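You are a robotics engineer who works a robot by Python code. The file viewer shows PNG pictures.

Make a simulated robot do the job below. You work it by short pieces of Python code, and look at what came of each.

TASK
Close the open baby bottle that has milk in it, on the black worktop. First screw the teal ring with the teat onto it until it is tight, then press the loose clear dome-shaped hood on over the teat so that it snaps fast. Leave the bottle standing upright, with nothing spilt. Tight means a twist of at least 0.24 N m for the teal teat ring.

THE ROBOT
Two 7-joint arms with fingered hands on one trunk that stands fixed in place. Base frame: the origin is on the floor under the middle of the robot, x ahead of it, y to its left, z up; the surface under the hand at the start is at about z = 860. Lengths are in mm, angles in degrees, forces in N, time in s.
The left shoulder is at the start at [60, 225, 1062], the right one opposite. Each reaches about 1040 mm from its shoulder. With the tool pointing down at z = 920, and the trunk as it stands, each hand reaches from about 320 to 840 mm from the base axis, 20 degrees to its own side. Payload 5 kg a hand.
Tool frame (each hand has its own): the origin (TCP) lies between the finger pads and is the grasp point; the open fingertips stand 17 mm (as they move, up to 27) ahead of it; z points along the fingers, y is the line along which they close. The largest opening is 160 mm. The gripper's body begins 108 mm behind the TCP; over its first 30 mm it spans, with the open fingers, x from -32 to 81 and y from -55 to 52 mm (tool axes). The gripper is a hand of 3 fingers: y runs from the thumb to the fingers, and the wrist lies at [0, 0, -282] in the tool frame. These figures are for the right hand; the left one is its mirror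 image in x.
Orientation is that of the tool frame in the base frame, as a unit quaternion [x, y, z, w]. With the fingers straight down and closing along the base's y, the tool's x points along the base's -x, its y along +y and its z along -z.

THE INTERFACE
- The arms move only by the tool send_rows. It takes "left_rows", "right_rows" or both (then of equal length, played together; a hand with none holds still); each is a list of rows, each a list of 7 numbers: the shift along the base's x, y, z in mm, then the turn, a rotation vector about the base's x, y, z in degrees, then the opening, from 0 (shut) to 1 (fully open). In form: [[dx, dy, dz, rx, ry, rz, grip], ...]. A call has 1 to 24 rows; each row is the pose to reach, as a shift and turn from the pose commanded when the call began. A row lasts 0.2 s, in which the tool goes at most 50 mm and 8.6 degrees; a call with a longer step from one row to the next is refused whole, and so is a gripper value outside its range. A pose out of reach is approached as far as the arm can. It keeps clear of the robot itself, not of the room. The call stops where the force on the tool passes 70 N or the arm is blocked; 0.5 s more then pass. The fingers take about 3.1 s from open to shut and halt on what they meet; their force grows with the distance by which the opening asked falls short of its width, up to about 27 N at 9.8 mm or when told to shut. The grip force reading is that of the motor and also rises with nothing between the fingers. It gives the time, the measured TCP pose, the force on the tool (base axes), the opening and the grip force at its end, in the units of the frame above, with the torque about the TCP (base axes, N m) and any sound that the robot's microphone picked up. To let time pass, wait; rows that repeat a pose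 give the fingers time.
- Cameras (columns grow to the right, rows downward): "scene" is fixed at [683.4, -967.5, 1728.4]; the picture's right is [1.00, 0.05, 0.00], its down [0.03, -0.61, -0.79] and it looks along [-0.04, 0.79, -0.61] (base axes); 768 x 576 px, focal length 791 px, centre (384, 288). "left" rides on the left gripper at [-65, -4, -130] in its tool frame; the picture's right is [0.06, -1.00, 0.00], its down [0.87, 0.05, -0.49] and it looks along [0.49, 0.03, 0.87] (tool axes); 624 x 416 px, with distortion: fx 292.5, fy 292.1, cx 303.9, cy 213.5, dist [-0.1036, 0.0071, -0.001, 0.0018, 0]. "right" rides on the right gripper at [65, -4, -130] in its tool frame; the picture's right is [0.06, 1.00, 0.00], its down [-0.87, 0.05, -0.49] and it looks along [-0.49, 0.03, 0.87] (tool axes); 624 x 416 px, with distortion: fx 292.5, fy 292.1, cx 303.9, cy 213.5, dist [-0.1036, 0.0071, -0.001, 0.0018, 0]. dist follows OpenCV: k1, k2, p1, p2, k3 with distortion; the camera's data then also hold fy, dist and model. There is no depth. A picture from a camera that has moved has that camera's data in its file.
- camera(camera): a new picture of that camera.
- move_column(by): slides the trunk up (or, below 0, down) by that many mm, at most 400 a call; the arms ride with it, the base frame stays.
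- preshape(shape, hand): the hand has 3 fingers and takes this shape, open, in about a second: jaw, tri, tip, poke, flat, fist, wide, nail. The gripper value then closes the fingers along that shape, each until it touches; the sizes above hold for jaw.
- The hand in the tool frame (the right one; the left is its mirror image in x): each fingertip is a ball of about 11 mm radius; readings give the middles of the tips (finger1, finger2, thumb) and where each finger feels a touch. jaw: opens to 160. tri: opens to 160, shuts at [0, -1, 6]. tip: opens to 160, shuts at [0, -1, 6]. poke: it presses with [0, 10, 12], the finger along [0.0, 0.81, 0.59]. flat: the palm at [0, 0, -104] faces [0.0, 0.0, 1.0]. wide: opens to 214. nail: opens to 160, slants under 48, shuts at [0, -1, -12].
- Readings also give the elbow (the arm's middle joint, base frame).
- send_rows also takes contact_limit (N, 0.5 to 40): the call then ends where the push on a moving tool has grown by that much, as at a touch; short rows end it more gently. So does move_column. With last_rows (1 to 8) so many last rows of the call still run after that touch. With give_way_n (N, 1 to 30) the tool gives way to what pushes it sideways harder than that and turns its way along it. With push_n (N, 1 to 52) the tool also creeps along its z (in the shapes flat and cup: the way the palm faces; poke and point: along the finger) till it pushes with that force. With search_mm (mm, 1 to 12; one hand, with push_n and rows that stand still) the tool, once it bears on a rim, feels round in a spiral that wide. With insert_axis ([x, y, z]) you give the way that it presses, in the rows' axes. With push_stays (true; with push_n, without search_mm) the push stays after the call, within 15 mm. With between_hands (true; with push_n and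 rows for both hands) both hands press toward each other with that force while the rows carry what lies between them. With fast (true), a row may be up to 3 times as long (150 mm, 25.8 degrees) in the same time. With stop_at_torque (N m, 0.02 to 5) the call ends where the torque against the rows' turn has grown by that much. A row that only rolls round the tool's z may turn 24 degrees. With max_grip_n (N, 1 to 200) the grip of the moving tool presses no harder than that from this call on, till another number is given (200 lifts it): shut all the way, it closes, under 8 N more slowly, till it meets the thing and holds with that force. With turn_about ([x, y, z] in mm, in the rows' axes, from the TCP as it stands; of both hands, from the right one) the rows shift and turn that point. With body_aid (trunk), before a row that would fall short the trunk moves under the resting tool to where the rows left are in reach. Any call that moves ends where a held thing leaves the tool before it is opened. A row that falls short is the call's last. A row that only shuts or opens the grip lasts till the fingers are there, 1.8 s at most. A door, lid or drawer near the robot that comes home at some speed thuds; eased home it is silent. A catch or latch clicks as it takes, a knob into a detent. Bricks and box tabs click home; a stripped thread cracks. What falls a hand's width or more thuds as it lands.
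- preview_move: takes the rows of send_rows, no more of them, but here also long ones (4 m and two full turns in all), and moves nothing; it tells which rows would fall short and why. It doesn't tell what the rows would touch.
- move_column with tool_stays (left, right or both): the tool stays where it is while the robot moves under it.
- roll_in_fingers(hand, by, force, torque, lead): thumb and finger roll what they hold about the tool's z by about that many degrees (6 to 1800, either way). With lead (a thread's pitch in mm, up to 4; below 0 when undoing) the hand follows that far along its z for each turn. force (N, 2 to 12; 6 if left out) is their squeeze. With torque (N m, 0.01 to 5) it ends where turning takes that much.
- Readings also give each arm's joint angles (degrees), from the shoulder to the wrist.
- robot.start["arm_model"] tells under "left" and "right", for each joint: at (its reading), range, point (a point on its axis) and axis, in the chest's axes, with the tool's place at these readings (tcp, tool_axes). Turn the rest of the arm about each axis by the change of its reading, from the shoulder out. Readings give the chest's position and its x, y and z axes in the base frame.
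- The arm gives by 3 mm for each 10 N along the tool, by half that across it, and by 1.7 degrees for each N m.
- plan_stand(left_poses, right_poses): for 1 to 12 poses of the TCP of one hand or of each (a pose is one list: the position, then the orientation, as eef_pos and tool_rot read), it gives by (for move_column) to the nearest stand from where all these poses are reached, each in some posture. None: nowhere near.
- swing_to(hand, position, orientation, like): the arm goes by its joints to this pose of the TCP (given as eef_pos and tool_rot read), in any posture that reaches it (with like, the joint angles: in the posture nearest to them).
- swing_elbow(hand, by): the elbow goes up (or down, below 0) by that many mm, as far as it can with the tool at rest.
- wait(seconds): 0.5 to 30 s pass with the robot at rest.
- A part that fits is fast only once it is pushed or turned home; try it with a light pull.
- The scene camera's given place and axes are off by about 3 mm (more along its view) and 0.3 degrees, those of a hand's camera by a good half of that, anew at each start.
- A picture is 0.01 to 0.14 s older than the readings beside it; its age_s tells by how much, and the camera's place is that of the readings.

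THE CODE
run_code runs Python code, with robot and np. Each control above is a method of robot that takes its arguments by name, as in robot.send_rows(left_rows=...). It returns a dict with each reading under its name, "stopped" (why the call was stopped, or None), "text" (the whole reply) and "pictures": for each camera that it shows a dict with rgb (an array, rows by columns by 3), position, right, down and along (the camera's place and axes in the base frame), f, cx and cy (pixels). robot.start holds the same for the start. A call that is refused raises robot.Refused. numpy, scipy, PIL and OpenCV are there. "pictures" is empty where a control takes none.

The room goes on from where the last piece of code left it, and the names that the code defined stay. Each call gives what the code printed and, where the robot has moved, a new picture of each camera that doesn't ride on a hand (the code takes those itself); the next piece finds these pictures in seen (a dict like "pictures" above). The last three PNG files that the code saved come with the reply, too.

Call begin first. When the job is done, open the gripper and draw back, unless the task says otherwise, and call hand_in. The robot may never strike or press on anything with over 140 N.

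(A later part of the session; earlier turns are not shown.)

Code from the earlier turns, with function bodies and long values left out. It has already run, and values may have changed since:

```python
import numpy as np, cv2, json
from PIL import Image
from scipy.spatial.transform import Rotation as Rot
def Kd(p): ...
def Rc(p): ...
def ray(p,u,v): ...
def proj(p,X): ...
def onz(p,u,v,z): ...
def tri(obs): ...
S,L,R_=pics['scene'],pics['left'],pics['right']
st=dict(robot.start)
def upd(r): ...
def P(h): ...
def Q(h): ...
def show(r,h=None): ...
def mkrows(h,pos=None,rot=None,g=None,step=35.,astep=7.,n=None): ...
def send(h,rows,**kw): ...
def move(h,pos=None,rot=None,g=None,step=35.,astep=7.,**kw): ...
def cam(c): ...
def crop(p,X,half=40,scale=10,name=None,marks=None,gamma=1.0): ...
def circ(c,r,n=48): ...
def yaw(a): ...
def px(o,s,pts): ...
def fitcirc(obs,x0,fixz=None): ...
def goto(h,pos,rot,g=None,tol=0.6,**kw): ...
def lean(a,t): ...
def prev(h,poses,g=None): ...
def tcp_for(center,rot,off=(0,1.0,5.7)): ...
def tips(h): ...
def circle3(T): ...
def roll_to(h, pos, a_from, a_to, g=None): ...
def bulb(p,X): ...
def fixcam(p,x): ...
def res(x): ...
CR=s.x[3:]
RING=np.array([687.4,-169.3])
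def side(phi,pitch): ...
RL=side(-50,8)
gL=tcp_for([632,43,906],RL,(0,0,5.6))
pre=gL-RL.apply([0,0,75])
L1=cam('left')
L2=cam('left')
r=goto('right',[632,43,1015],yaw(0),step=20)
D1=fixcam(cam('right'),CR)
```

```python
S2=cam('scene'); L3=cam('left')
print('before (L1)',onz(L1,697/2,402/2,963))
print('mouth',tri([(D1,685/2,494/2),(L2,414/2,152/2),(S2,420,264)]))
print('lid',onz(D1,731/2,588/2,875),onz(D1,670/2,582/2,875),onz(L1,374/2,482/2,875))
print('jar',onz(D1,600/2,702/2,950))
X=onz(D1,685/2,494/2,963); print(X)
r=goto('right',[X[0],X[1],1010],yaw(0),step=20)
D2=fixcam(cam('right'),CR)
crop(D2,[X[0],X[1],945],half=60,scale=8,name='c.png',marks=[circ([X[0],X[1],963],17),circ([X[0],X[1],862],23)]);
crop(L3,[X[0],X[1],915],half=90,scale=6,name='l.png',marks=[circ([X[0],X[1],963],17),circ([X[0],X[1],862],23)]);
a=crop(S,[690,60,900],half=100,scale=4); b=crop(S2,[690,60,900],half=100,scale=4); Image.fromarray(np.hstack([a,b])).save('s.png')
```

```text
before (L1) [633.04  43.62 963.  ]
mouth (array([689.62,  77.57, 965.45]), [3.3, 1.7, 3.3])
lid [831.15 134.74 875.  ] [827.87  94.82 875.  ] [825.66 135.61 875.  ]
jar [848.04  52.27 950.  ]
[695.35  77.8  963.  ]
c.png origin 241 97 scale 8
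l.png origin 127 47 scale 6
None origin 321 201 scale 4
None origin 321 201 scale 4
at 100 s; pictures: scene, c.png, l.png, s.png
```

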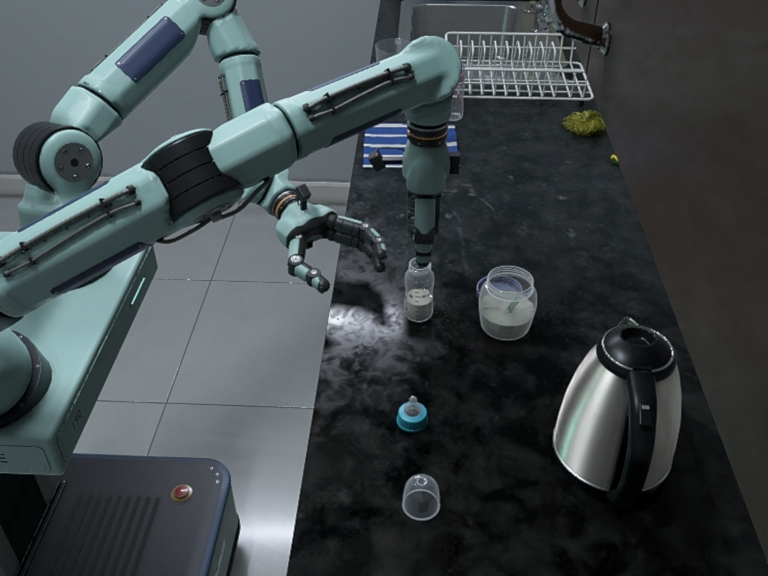

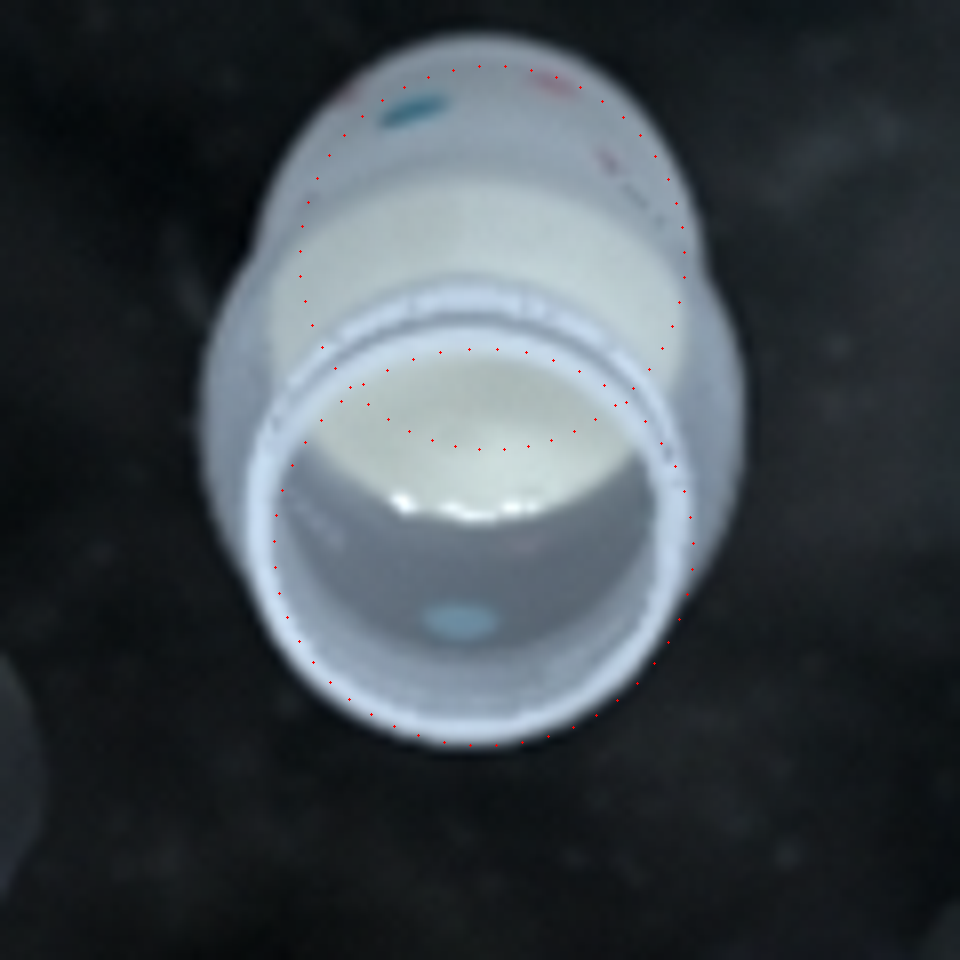

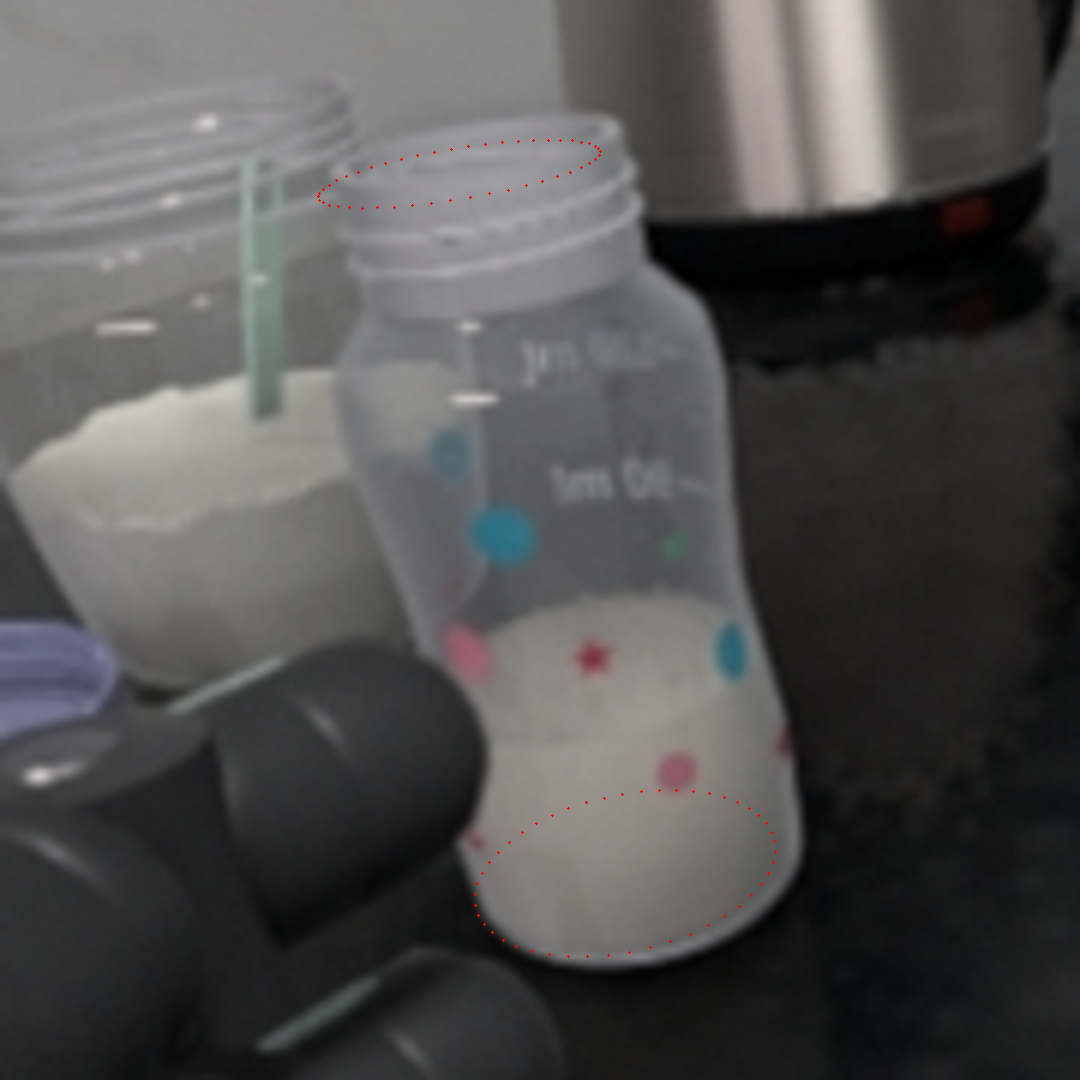

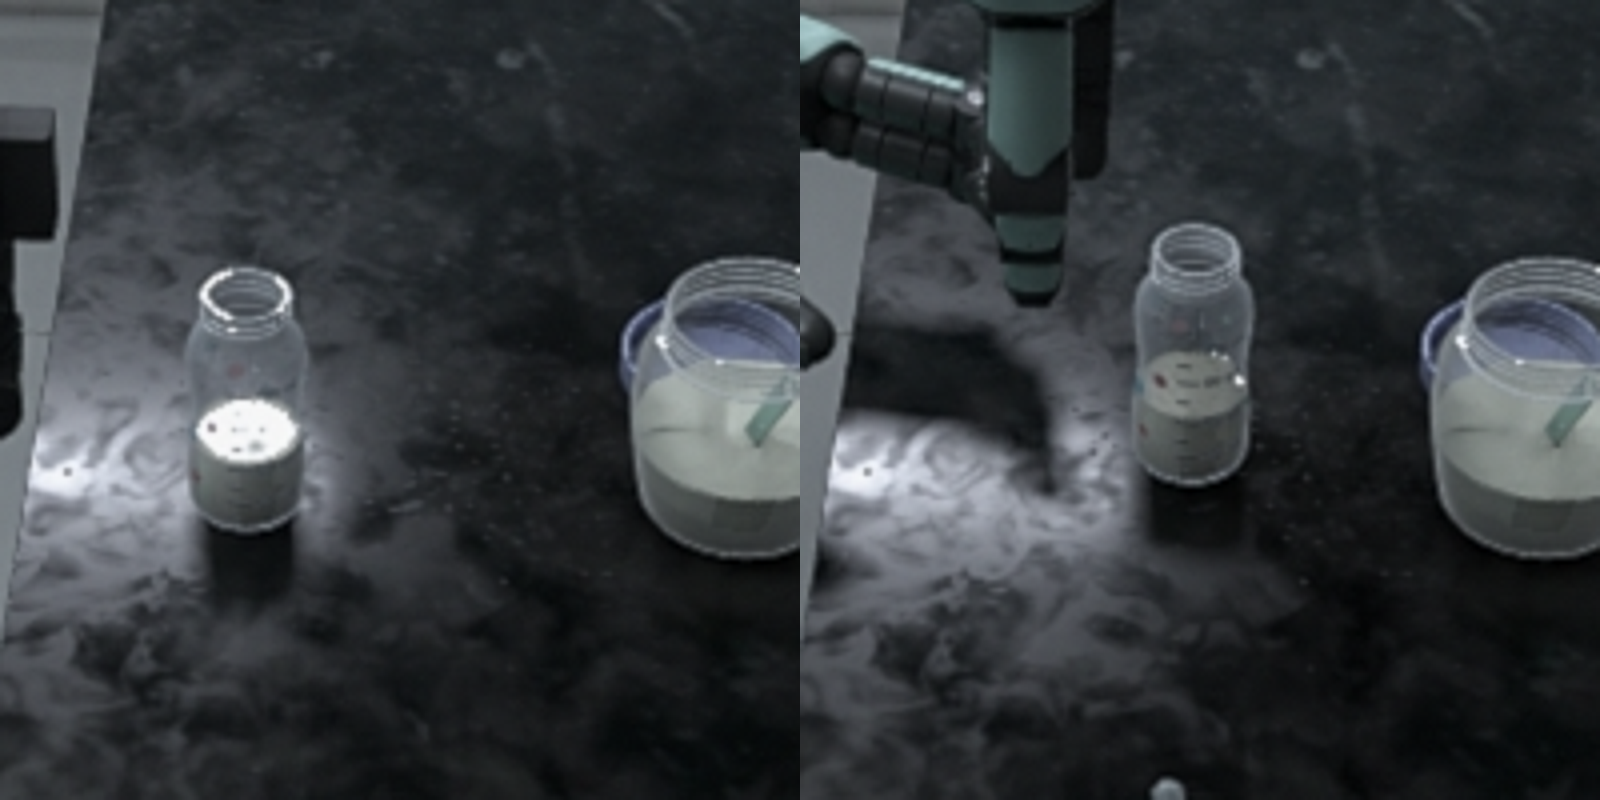

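```python
mo=[(D2,px((241,97),8,[(470,325),(688,545),(468,748),(246,540),(310,385),(628,390),(310,688),(625,690)])),
    (L3,px((127,47),6,[(560,113),(622,130),(450,125),(338,175),(370,148)]))]
print(fitcirc(mo,[694,77,965,17]))
for z in (963,965,967): print(z,fitcirc(mo[:1],[694,77,965,17],fixz=z)[0])
# profile from silhouette in L3
def rad_at(p,u,v,c):
    o,r=ray(p,u,v); t=((c-o[:2])@r[:2])/(r[:2]@r[:2]); Xp=o+t*r; return Xp[2],np.linalg.norm(Xp[:2]-c)
c=np.array([692.5,76.5])
for x,y in [(624,130),(638,175),(641,205),(647,258),(700,295),(724,360),(735,470),(742,570),(765,660),(793,750),(803,840),(358,310),(337,380),(370,510),(420,620),(470,860)]:
    print((x,y),np.array(rad_at(L3,*px((127,47),6,[(x,y)])[0],c)))
for phi,pi in [(-50,8),(-40,8),(-35,6)]:
    Rs=side(phi,pi); g=tcp_for([693.5,76.5,907],Rs,(0,0,5.6))
    prev('left',[(g-Rs.apply([0,0,70])+[0,0,5],Rs),(g,Rs)])
```

```text
(array([693.38,  76.03, 965.89,  17.67]), array([0.22, 0.42, 0.4 , 0.64, 0.47, 0.37, 0.21, 0.98, 0.07, 0.28, 0.14,
       0.46, 0.37]))
963 [694.66  76.42 962.68  18.06]
965 [ 693.94   76.41 -226.25   17.85]
967 [693.22  76.4  965.    17.65]
(624, 130) [965.32  17.55]
(638, 175) [959.95  18.27]
(641, 205) [956.4   17.98]
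(647, 258) [949.98  17.55]
(700, 295) [944.66  23.3 ]
(724, 360) [936.11  24.95]
(735, 470) [921.32  23.98]
(742, 570) [907.04  22.59]
(765, 660) [893.08  23.58]
(793, 750) [878.13  25.34]
(803, 840) [862.48  24.49]
(358, 310) [949.75  18.41]
(337, 380) [942.12  23.09]
(370, 510) [925.18  23.6 ]
(420, 620) [908.98  21.38]
(470, 860) [871.65  24.24]
every row is in reach
left fingertips at the last pose, as now bent (base frame): [[741.0, 113.0, 921.0], [738.0, 116.0, 892.0], [648.0, 40.0, 907.0]]
every row is in reach
left fingertips at the last pose, as now bent (base frame): [[734.0, 120.0, 921.0], [731.0, 123.0, 892.0], [655.0, 32.0, 907.0]]
every row is in reach
left fingertips at the last pose, as now bent (base frame): [[730.0, 124.0, 922.0], [727.0, 126.0, 892.0], [659.0, 29.0, 907.0]]
at 100 s; pictures: scene
```

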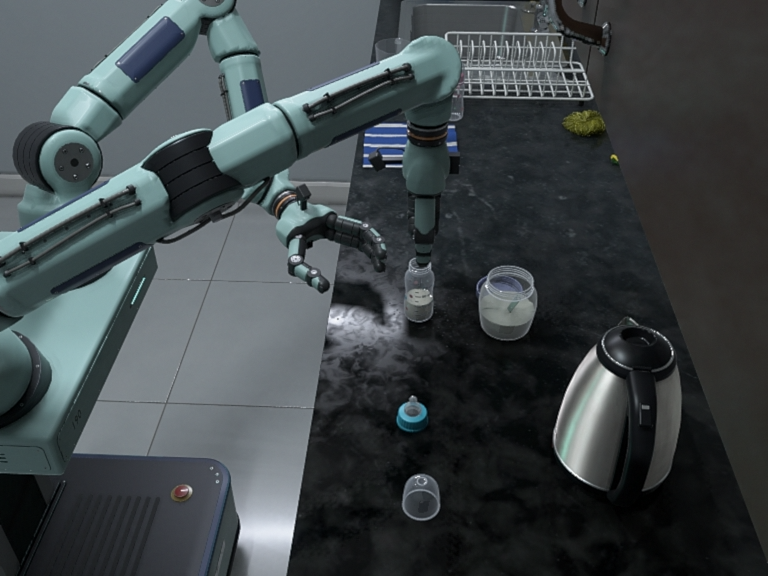

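```python
BOT=np.array([693.5,76.2])
RL=side(-45,7)
gL=tcp_for([*BOT,907],RL,(0,-0.8,5.6))
r=goto('left',gL-RL.apply([0,0,62]),RL,step=12)
show(r,'left')
L4=cam('left'); D3=fixcam(cam('right'),CR)
crop(L4,[*BOT,915],half=110,scale=5,name='l.png',marks=[circ([*BOT,966],17.6),circ([*BOT,864],24)]);
crop(D3,[*BOT,945],half=60,scale=8,name='c.png',marks=[circ([*BOT,966],17.6)]);
```

```text
t: 103.1
left_eef_pos: [646.9, 125.6, 914.8]
left_tool_rot: [0.287, 0.693, -0.25, 0.613]
left_force: [0.1, -0.3, -0.6]
left_torque: [0.01, -0.04, 0.01]
left_opening: 96.1
left_gripper_force: 0.1
left_shape: jaw
left_fingertips: [[-14.4, 58.4, 6.5], [15.1, 58.7, 6.8], [-0.7, -60.7, 5.2]]
left_joint angles: [44.0, 48.2, 30.3, 125.8, 100.7, 52.3, -119.6]
left_elbow: [303.2, 507.0, 1220.4]
left joints allow a turn about the tool's z of: [50.0, -350.0]
l.png origin 197 32 scale 5
c.png origin 239 94 scale 8
at 103 s; pictures: scene, l.png, c.png
```

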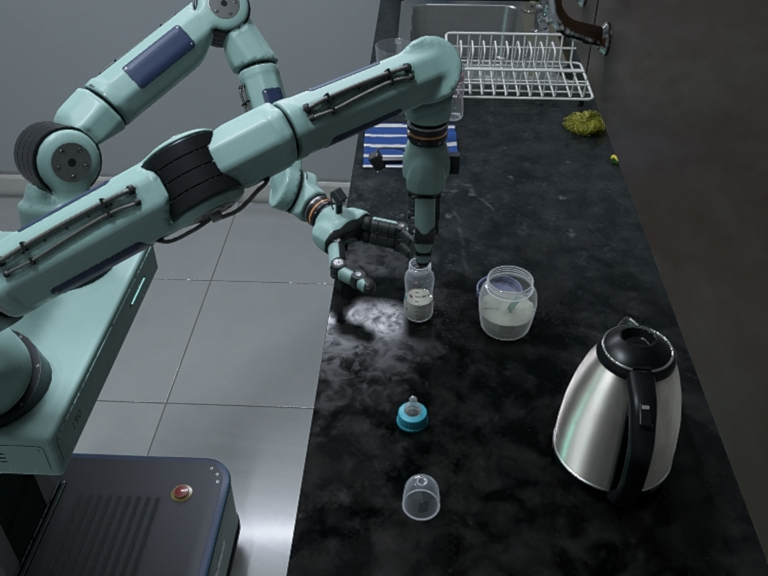

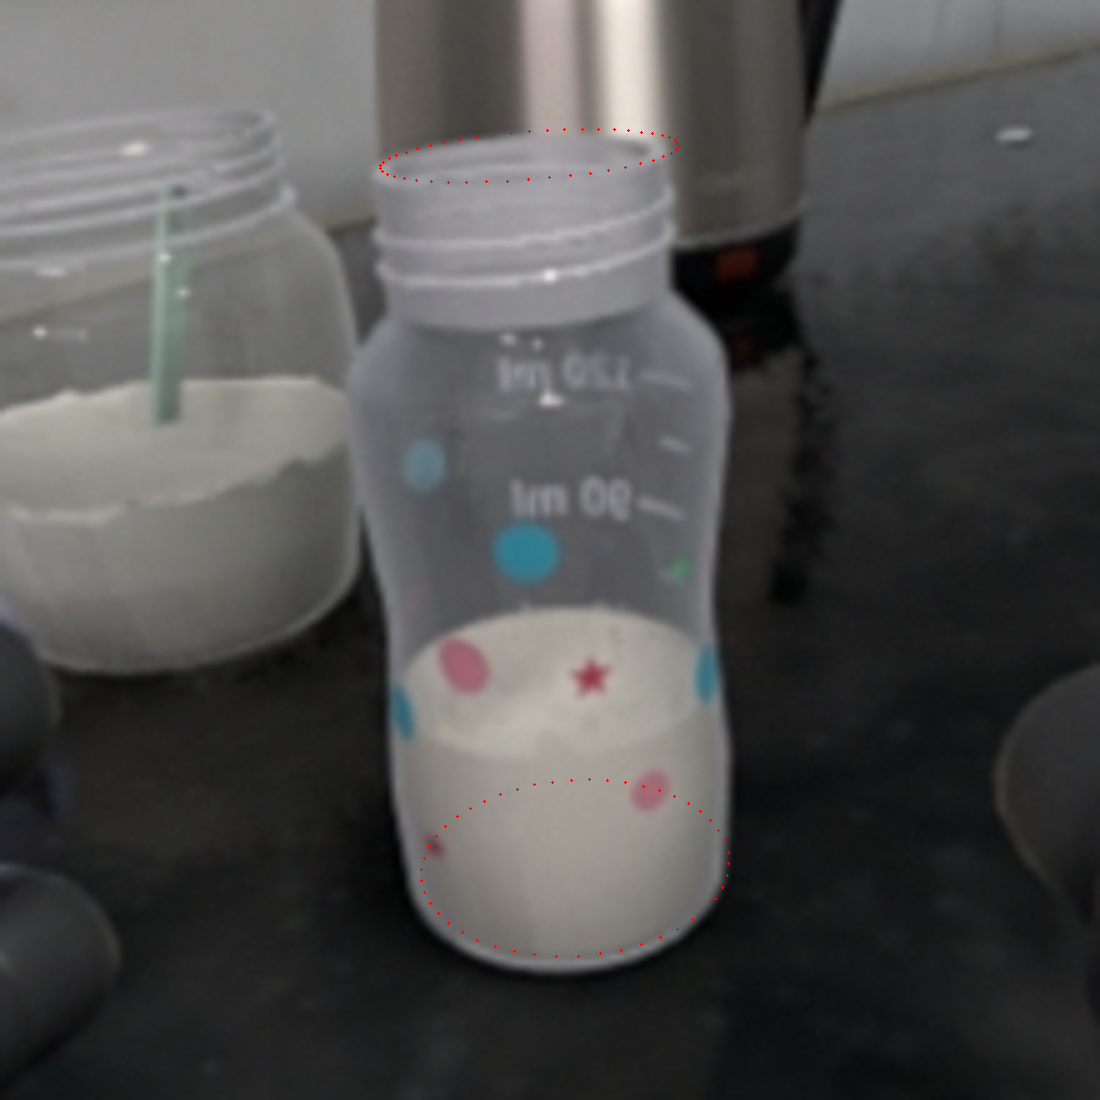

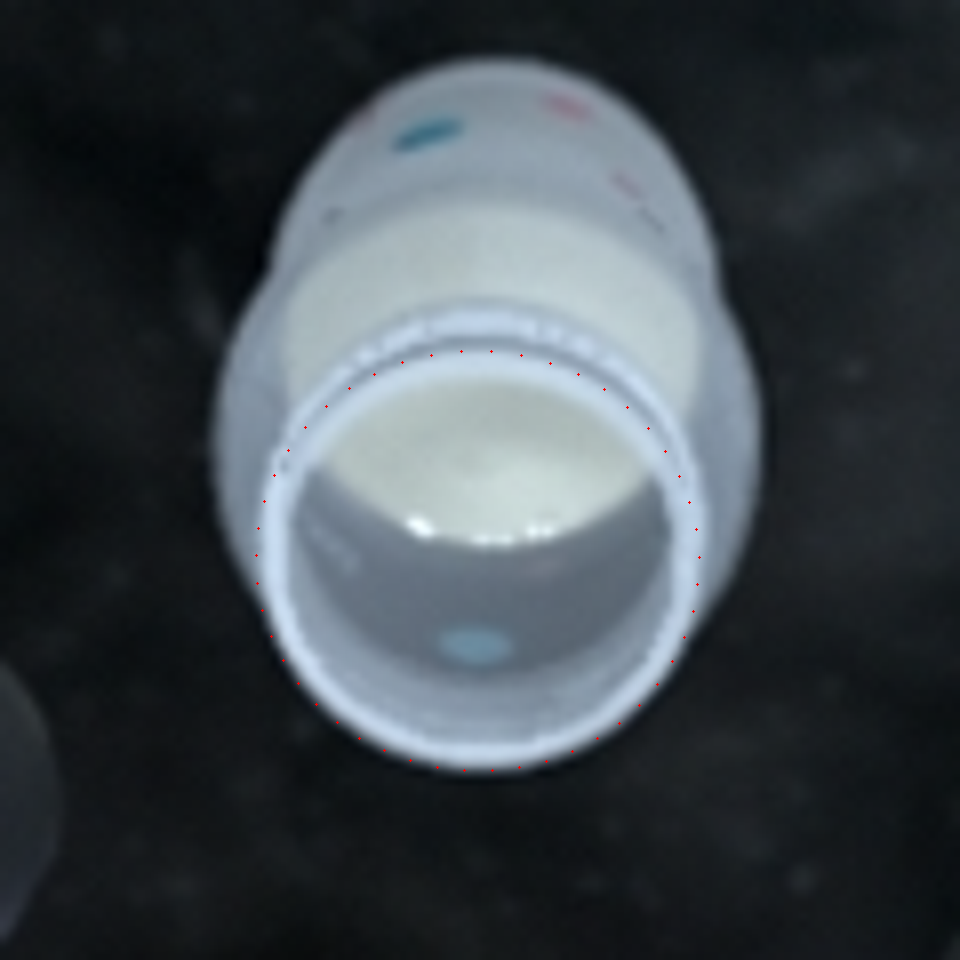

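```python
r=move('left',gL,RL,step=6,contact_limit=3)
if not r['stopped']: r=goto('left',gL,RL,tol=0.9)
r=send('left',[[0,0,0,0,0,0,0.40]]*2)
show(r,'left'); print(tips('left'),gL)
L5=cam('left'); D4=fixcam(cam('right'),CR)
Image.fromarray(L5['rgb']).resize((1248,832),Image.LANCZOS).save('l.png')
crop(D4,[*BOT,930],half=90,scale=6,name='c.png',marks=[circ([*BOT,966],17.6)]+[circ(t,11) for t in tips('left')]);
```

```text
t: 109.4
left_eef_pos: [689.2, 82.6, 905.9]
left_tool_rot: [0.287, 0.691, -0.254, 0.613]
left_force: [-0.1, 0.3, -0.5]
left_mean force: [-0.05, 0.01, 0.05]
left_torque: [0.02, -0.01, -0.01]
left_opening: 63.4
left_gripper_force: 0.1
left_shape: jaw
left_fingertips: [[-15.3, 40.8, 6.3], [15.3, 42.5, 5.7], [-0.1, -43.3, 5.3]]
left_joint angles: [37.1, 53.3, 30.4, 118.9, 106.4, 49.8, -120.3]
left_elbow: [344.7, 479.1, 1195.8]
left joints allow a turn about the tool's z of: [50.0, -350.0]
[[723.78 105.68 920.37]
 [722.   109.91 890.06]
 [662.27  48.29 905.33]] [690.14  80.7  907.68]
c.png origin 209 58 scale 6
at 109 s; pictures: scene, l.png, c.png
```

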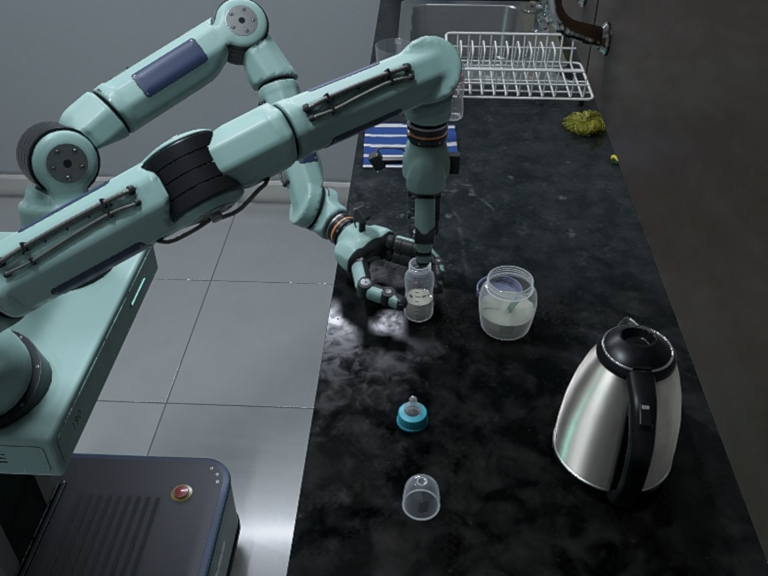

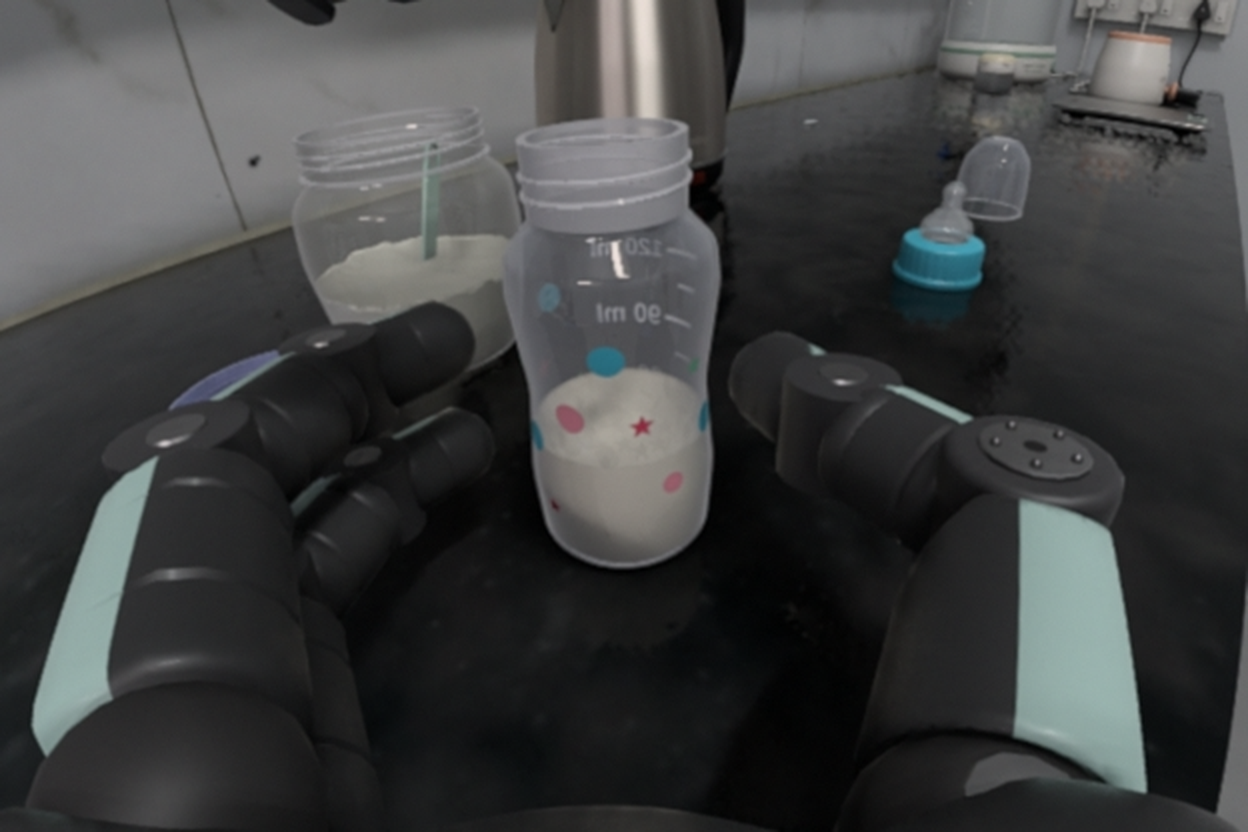

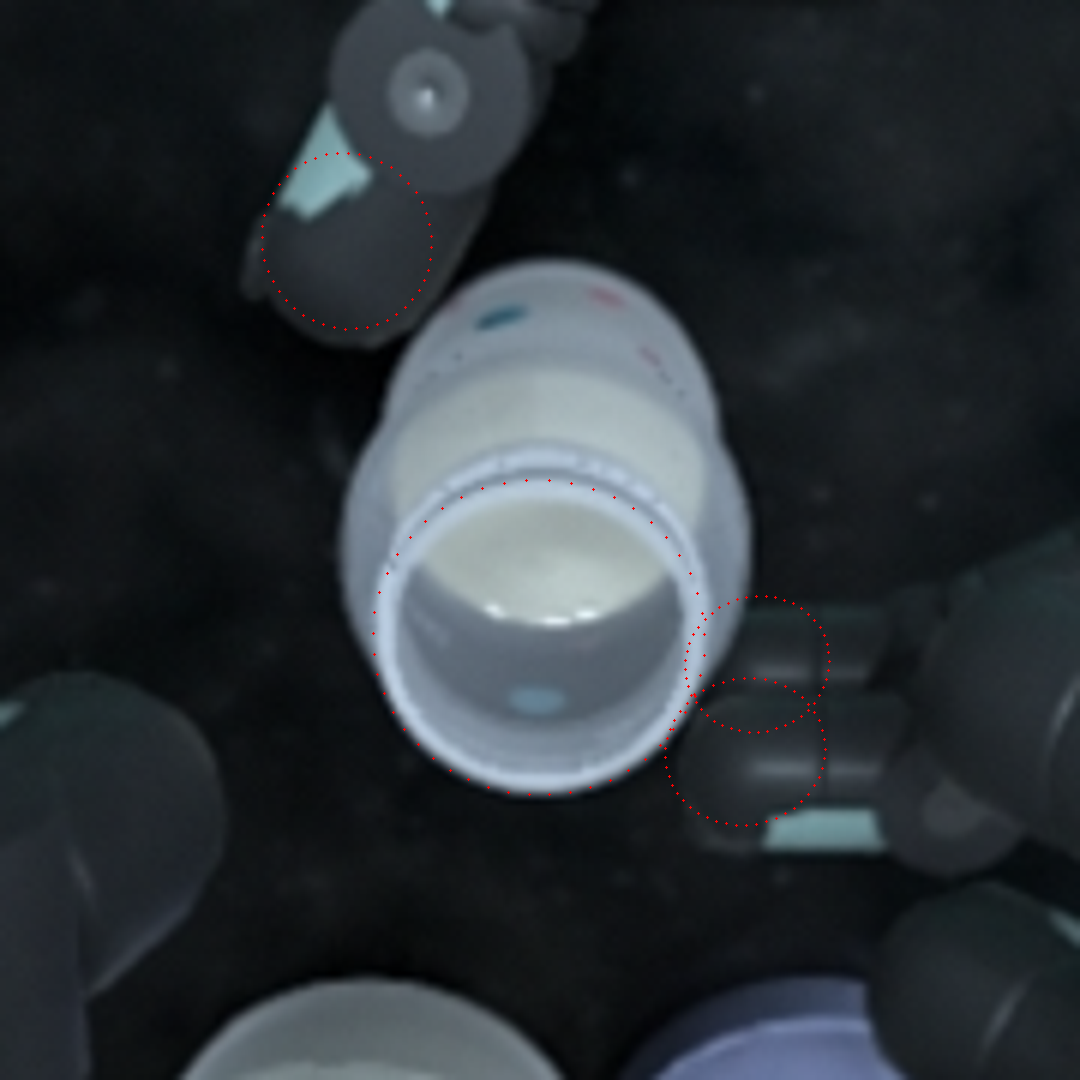

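```python
r=send('left',[[-0.3,-1.9,0.8,0,0,0,0.40]]*2)
r=send('left',[[0,0,0,0,0,0,0.0]]*3,max_grip_n=5)
show(r,'left')
r=send('left',[[0,0,0,0,0,0,0.0]]*5,max_grip_n=20)
show(r,'left'); print(tips('left'))
L6=cam('left'); D5=fixcam(cam('right'),CR)
Image.fromarray(L6['rgb']).resize((1248,832),Image.LANCZOS).save('l.png')
crop(D5,[*BOT,930],half=90,scale=6,name='c.png',marks=[circ([*BOT,966],17.6)]+[circ(t,11) for t in tips('left')]);
```

```text
t: 111.6
left_eef_pos: [689.1, 80.2, 906.9]
left_tool_rot: [0.287, 0.691, -0.254, 0.613]
left_force: [0.7, 0.3, 0.9]
left_mean force: [0.13, -0.15, -0.15]
left_torque: [-0.01, 0.0, 0.0]
left_opening: 45.0
left_gripper_force: 5.2
left_shape: jaw
left_fingertips: [[-15.3, 33.1, 6.0], [14.8, 33.8, 6.1], [-0.3, -33.3, 5.7]]
left_touch: [[-15.2, 23.6, 6.2], [15.1, 24.4, 4.7], [-0.5, -23.0, 5.1]]
left_joint angles: [36.9, 53.2, 30.4, 119.1, 106.9, 49.9, -120.7]
left_elbow: [345.4, 474.6, 1197.5]
left joints allow a turn about the tool's z of: [50.0, -350.0]
t: 112.7
left_eef_pos: [689.1, 80.1, 907.0]
left_tool_rot: [0.287, 0.692, -0.253, 0.613]
left_force: [0.1, -0.2, 0.8]
left_mean force: [0.09, -0.09, 0.24]
left_torque: [0.01, 0.01, 0.02]
left_opening: 42.6
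left_gripper_force: 19.7
left_shape: jaw
left_fingertips: [[-15.0, 32.1, 5.9], [15.3, 32.6, 6.7], [0.0, -32.1, 5.4]]
left_touch: [[-15.3, 24.1, 5.3], [15.1, 23.9, 4.6], [0.9, -22.8, 4.8]]
left_joint angles: [36.9, 53.2, 30.4, 119.1, 106.9, 49.9, -120.7]
left_elbow: [345.4, 474.6, 1197.5]
left joints allow a turn about the tool's z of: [50.0, -350.0]
[[717.2   97.37 921.23]
 [715.55  99.8  891.06]
 [670.21  53.6  906.29]]
c.png origin 209 58 scale 6
at 113 s; pictures: scene, l.png, c.png
```

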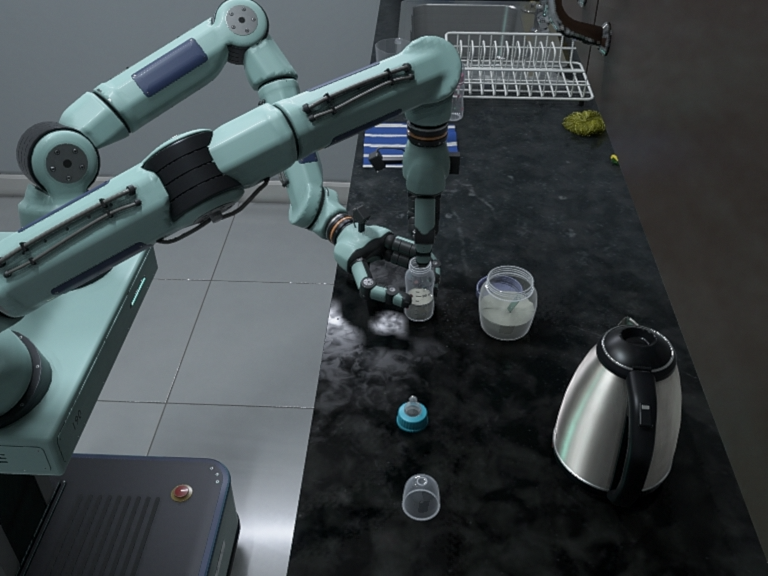

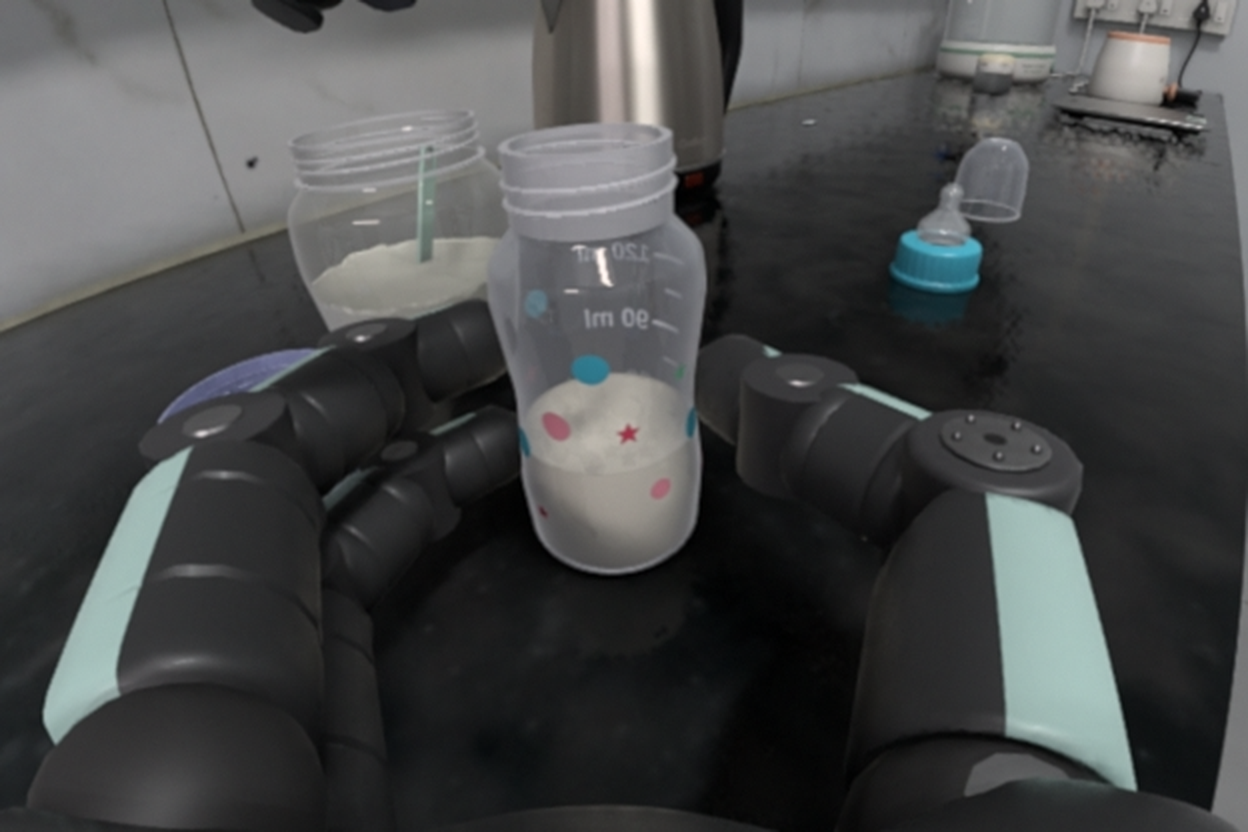

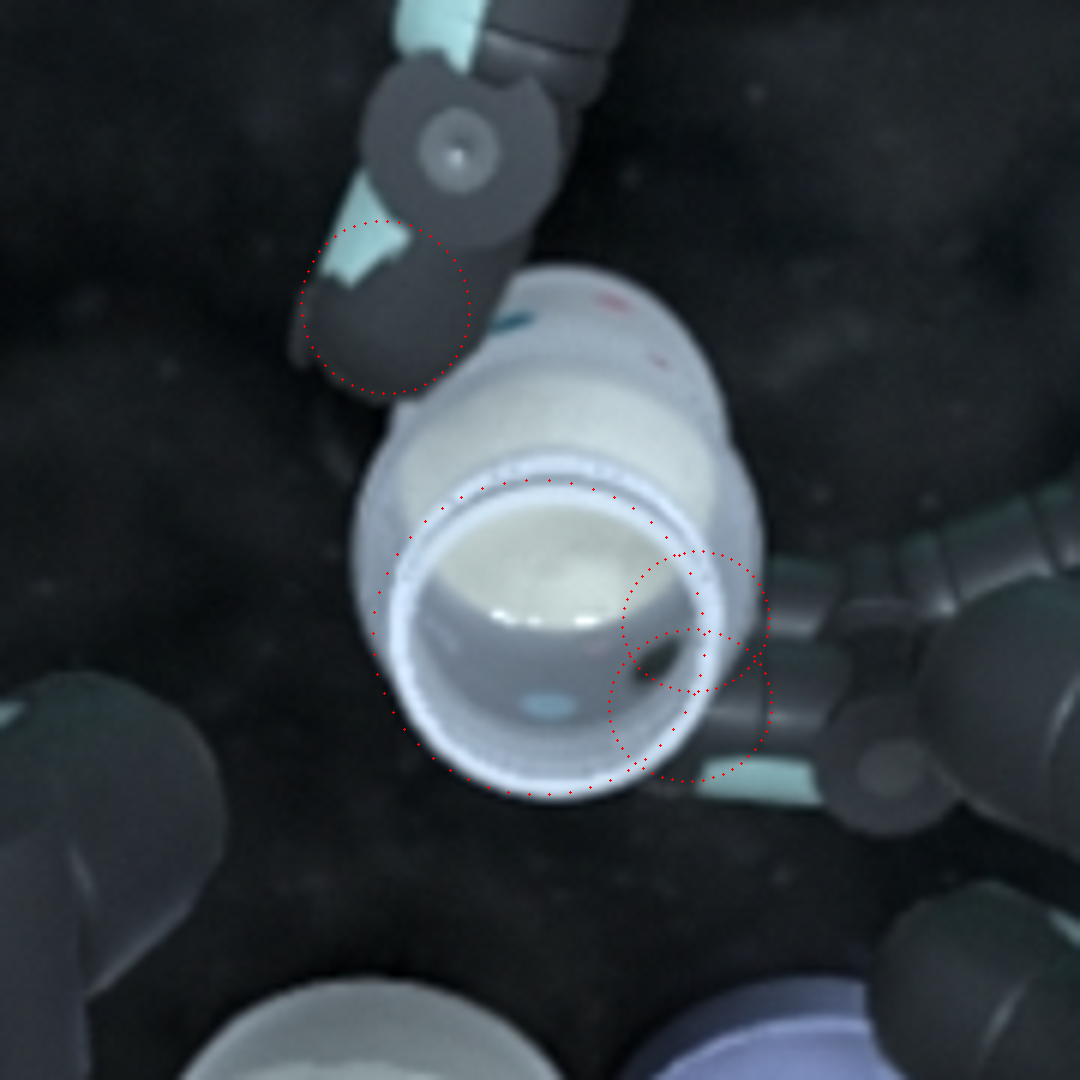

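```python
mo=[(D5,px((209,58),6,[(556,484),(724,640),(554,800),(389,636)]))]
print(fitcirc(mo,[694,77,965,17],fixz=966)[0])
r=move('right',[690,-60,1015],yaw(0),step=25)
r=move('right',[687.4,-170.7,960],yaw(0),step=25)
r=goto('right',[687.4,-170.7,930],yaw(0),step=10,tol=1.2)
p=fixcam(cam('right'),CR); b=bulb(p,[*RING,886]); print(onz(p,b[0],b[1],886),b)
r=move('right',[687.4,-170.7,890],yaw(0),step=6,contact_limit=3)
p=fixcam(cam('right'),CR); b=bulb(p,[*RING,886]); X=onz(p,b[0],b[1],886); print(X,b,P('right'))
show(r,'right')
crop(p,[*RING,880],half=90,scale=6,name='c.png',marks=[circ([*RING,880.5],20),circ([*RING,863],22.5)]);
```

```text
[693.9   78.09 965.    17.75]
[ 686.75 -168.78  886.  ] (np.float64(303.8434201749299), np.float64(171.2747535290046), np.float64(19.855813238367315), np.float64(0.3597725411728398))
[ 688.16 -169.32  886.  ] (np.float64(304.08162645472606), np.float64(199.7725854408197), np.float64(24.883681440855884), np.float64(1.5289746137046099)) [ 686.5 -171.1  888.6]
t: 119.0
right_eef_pos: [686.5, -171.1, 888.6]
right_tool_rot: [-0.001, 1.0, 0.002, 0.0]
right_force: [-0.1, 0.8, -0.9]
right_torque: [0.0, 0.0, 0.0]
right_opening: 58.3
right_gripper_force: 0.1
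right_shape: jaw
right_fingertips: [[15.3, 40.2, 5.7], [-15.3, 39.9, 7.4], [0.2, -39.9, 5.1]]
right_joint angles: [15.0, 53.2, 41.2, 77.4, -79.8, 88.2, -78.2]
right_elbow: [394.9, -359.7, 1249.0]
right joints allow a turn about the tool's z of: [250.0, -90.0]
c.png origin 214 103 scale 6
at 119 s; pictures: scene, c.png
```

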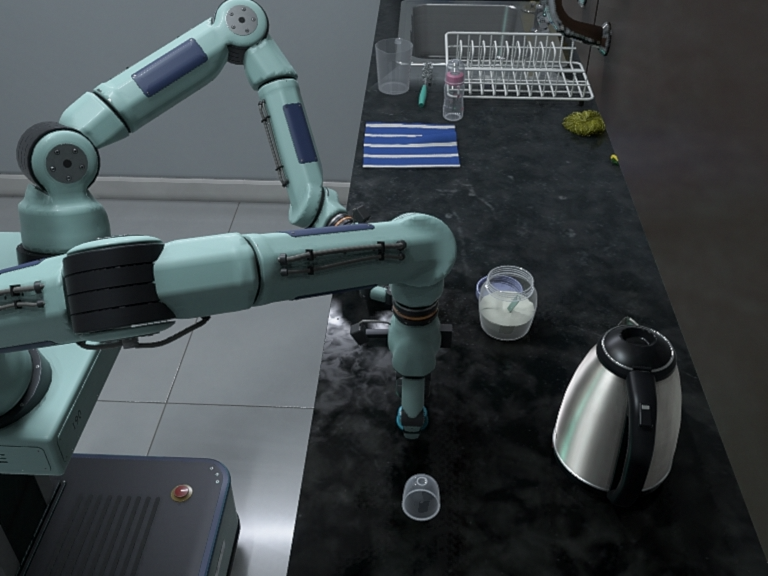

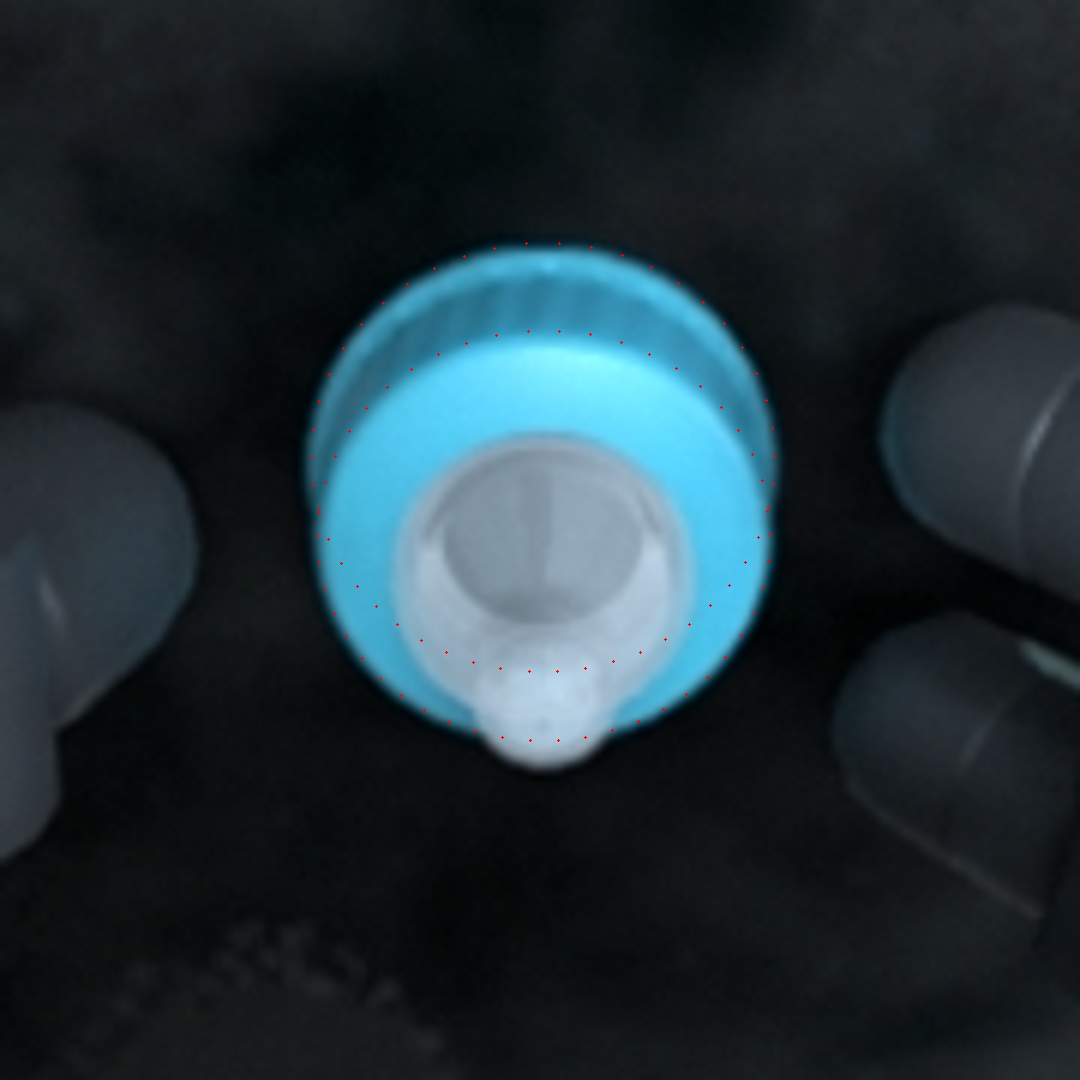

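```python
r=send('right',[[0.7,0.3,-min(8.5,1.5*(i+1)),0,0,0,0.37] for i in range(6)],contact_limit=2)
if r['stopped']: r=send('right',[[0,0,1,0,0,0,0.37]])
print(P('right'))
r=send('right',[[0,0,0,0,0,0,0.0]]*3,max_grip_n=6)
r=send('right',[[0,0,0,0,0,0,0.0]]*3,max_grip_n=14)
show(r,'right'); zgrasp=P('right')[2]
print(circle3(st['right_fingertips']))
E0=fixcam(cam('right'),CR)
r=send('right',[[0,0,4,0,0,0,0.0],[0,0,12,0,0,0,0.0],[0,0,25,0,0,0,0.0],[0,0,40,0,0,0,0.0]])
show(r,'right')
E1=fixcam(cam('right'),CR)
a=crop(E0,[*RING,880],half=70,scale=5); b=crop(E1,[*RING,920],half=70,scale=5); Image.fromarray(np.hstack([a,b])).save('c.png')
crop(cam('left'),[*RING,920],half=50,scale=8,name='l.png');
```

```text
[ 689.  -171.1  879.5]
t: 122.9
right_eef_pos: [689.1, -171.1, 879.8]
right_tool_rot: [-0.001, 1.0, 0.002, 0.0]
right_force: [-0.5, 0.6, -0.5]
right_mean force: [0.24, -0.12, -0.12]
right_torque: [0.01, -0.05, 0.0]
right_opening: 32.9
right_gripper_force: 12.8
right_shape: jaw
right_fingertips: [[14.4, 27.0, 5.8], [-15.6, 26.4, 5.6], [0.4, -28.7, 5.0]]
right_touch: [[10.7, 20.0, 6.5], [-9.7, 19.1, 7.8], [2.9, -18.2, 4.7]]
right_joint angles: [15.1, 53.9, 40.9, 77.4, -79.9, 87.4, -77.7]
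right_elbow: [396.3, -357.0, 1242.1]
right joints allow a turn about the tool's z of: [250.0, -90.0]
(array([-0.09,  1.03]), np.float64(29.7357216794576))
t: 124.1
right_eef_pos: [688.4, -169.8, 921.1]
right_tool_rot: [-0.001, 1.0, 0.002, 0.001]
right_force: [-0.3, -0.4, 0.0]
right_torque: [0.01, -0.01, 0.01]
right_opening: 32.3
right_gripper_force: 14.0
right_shape: jaw
right_fingertips: [[14.4, 27.0, 5.8], [-14.4, 24.7, 6.6], [0.4, -28.7, 5.0]]
right_touch: [[11.5, 19.3, 5.0], [-10.1, 19.3, 6.8], [2.3, -19.2, 5.4]]
right_joint angles: [13.9, 51.2, 41.6, 75.5, -79.4, 91.9, -81.0]
right_elbow: [387.8, -354.1, 1256.8]
right joints allow a turn about the tool's z of: [260.0, -90.0]
None origin 233 128 scale 5
None origin 233 128 scale 5
l.png origin 432 30 scale 8
at 124 s; pictures: scene, c.png, l.png
```

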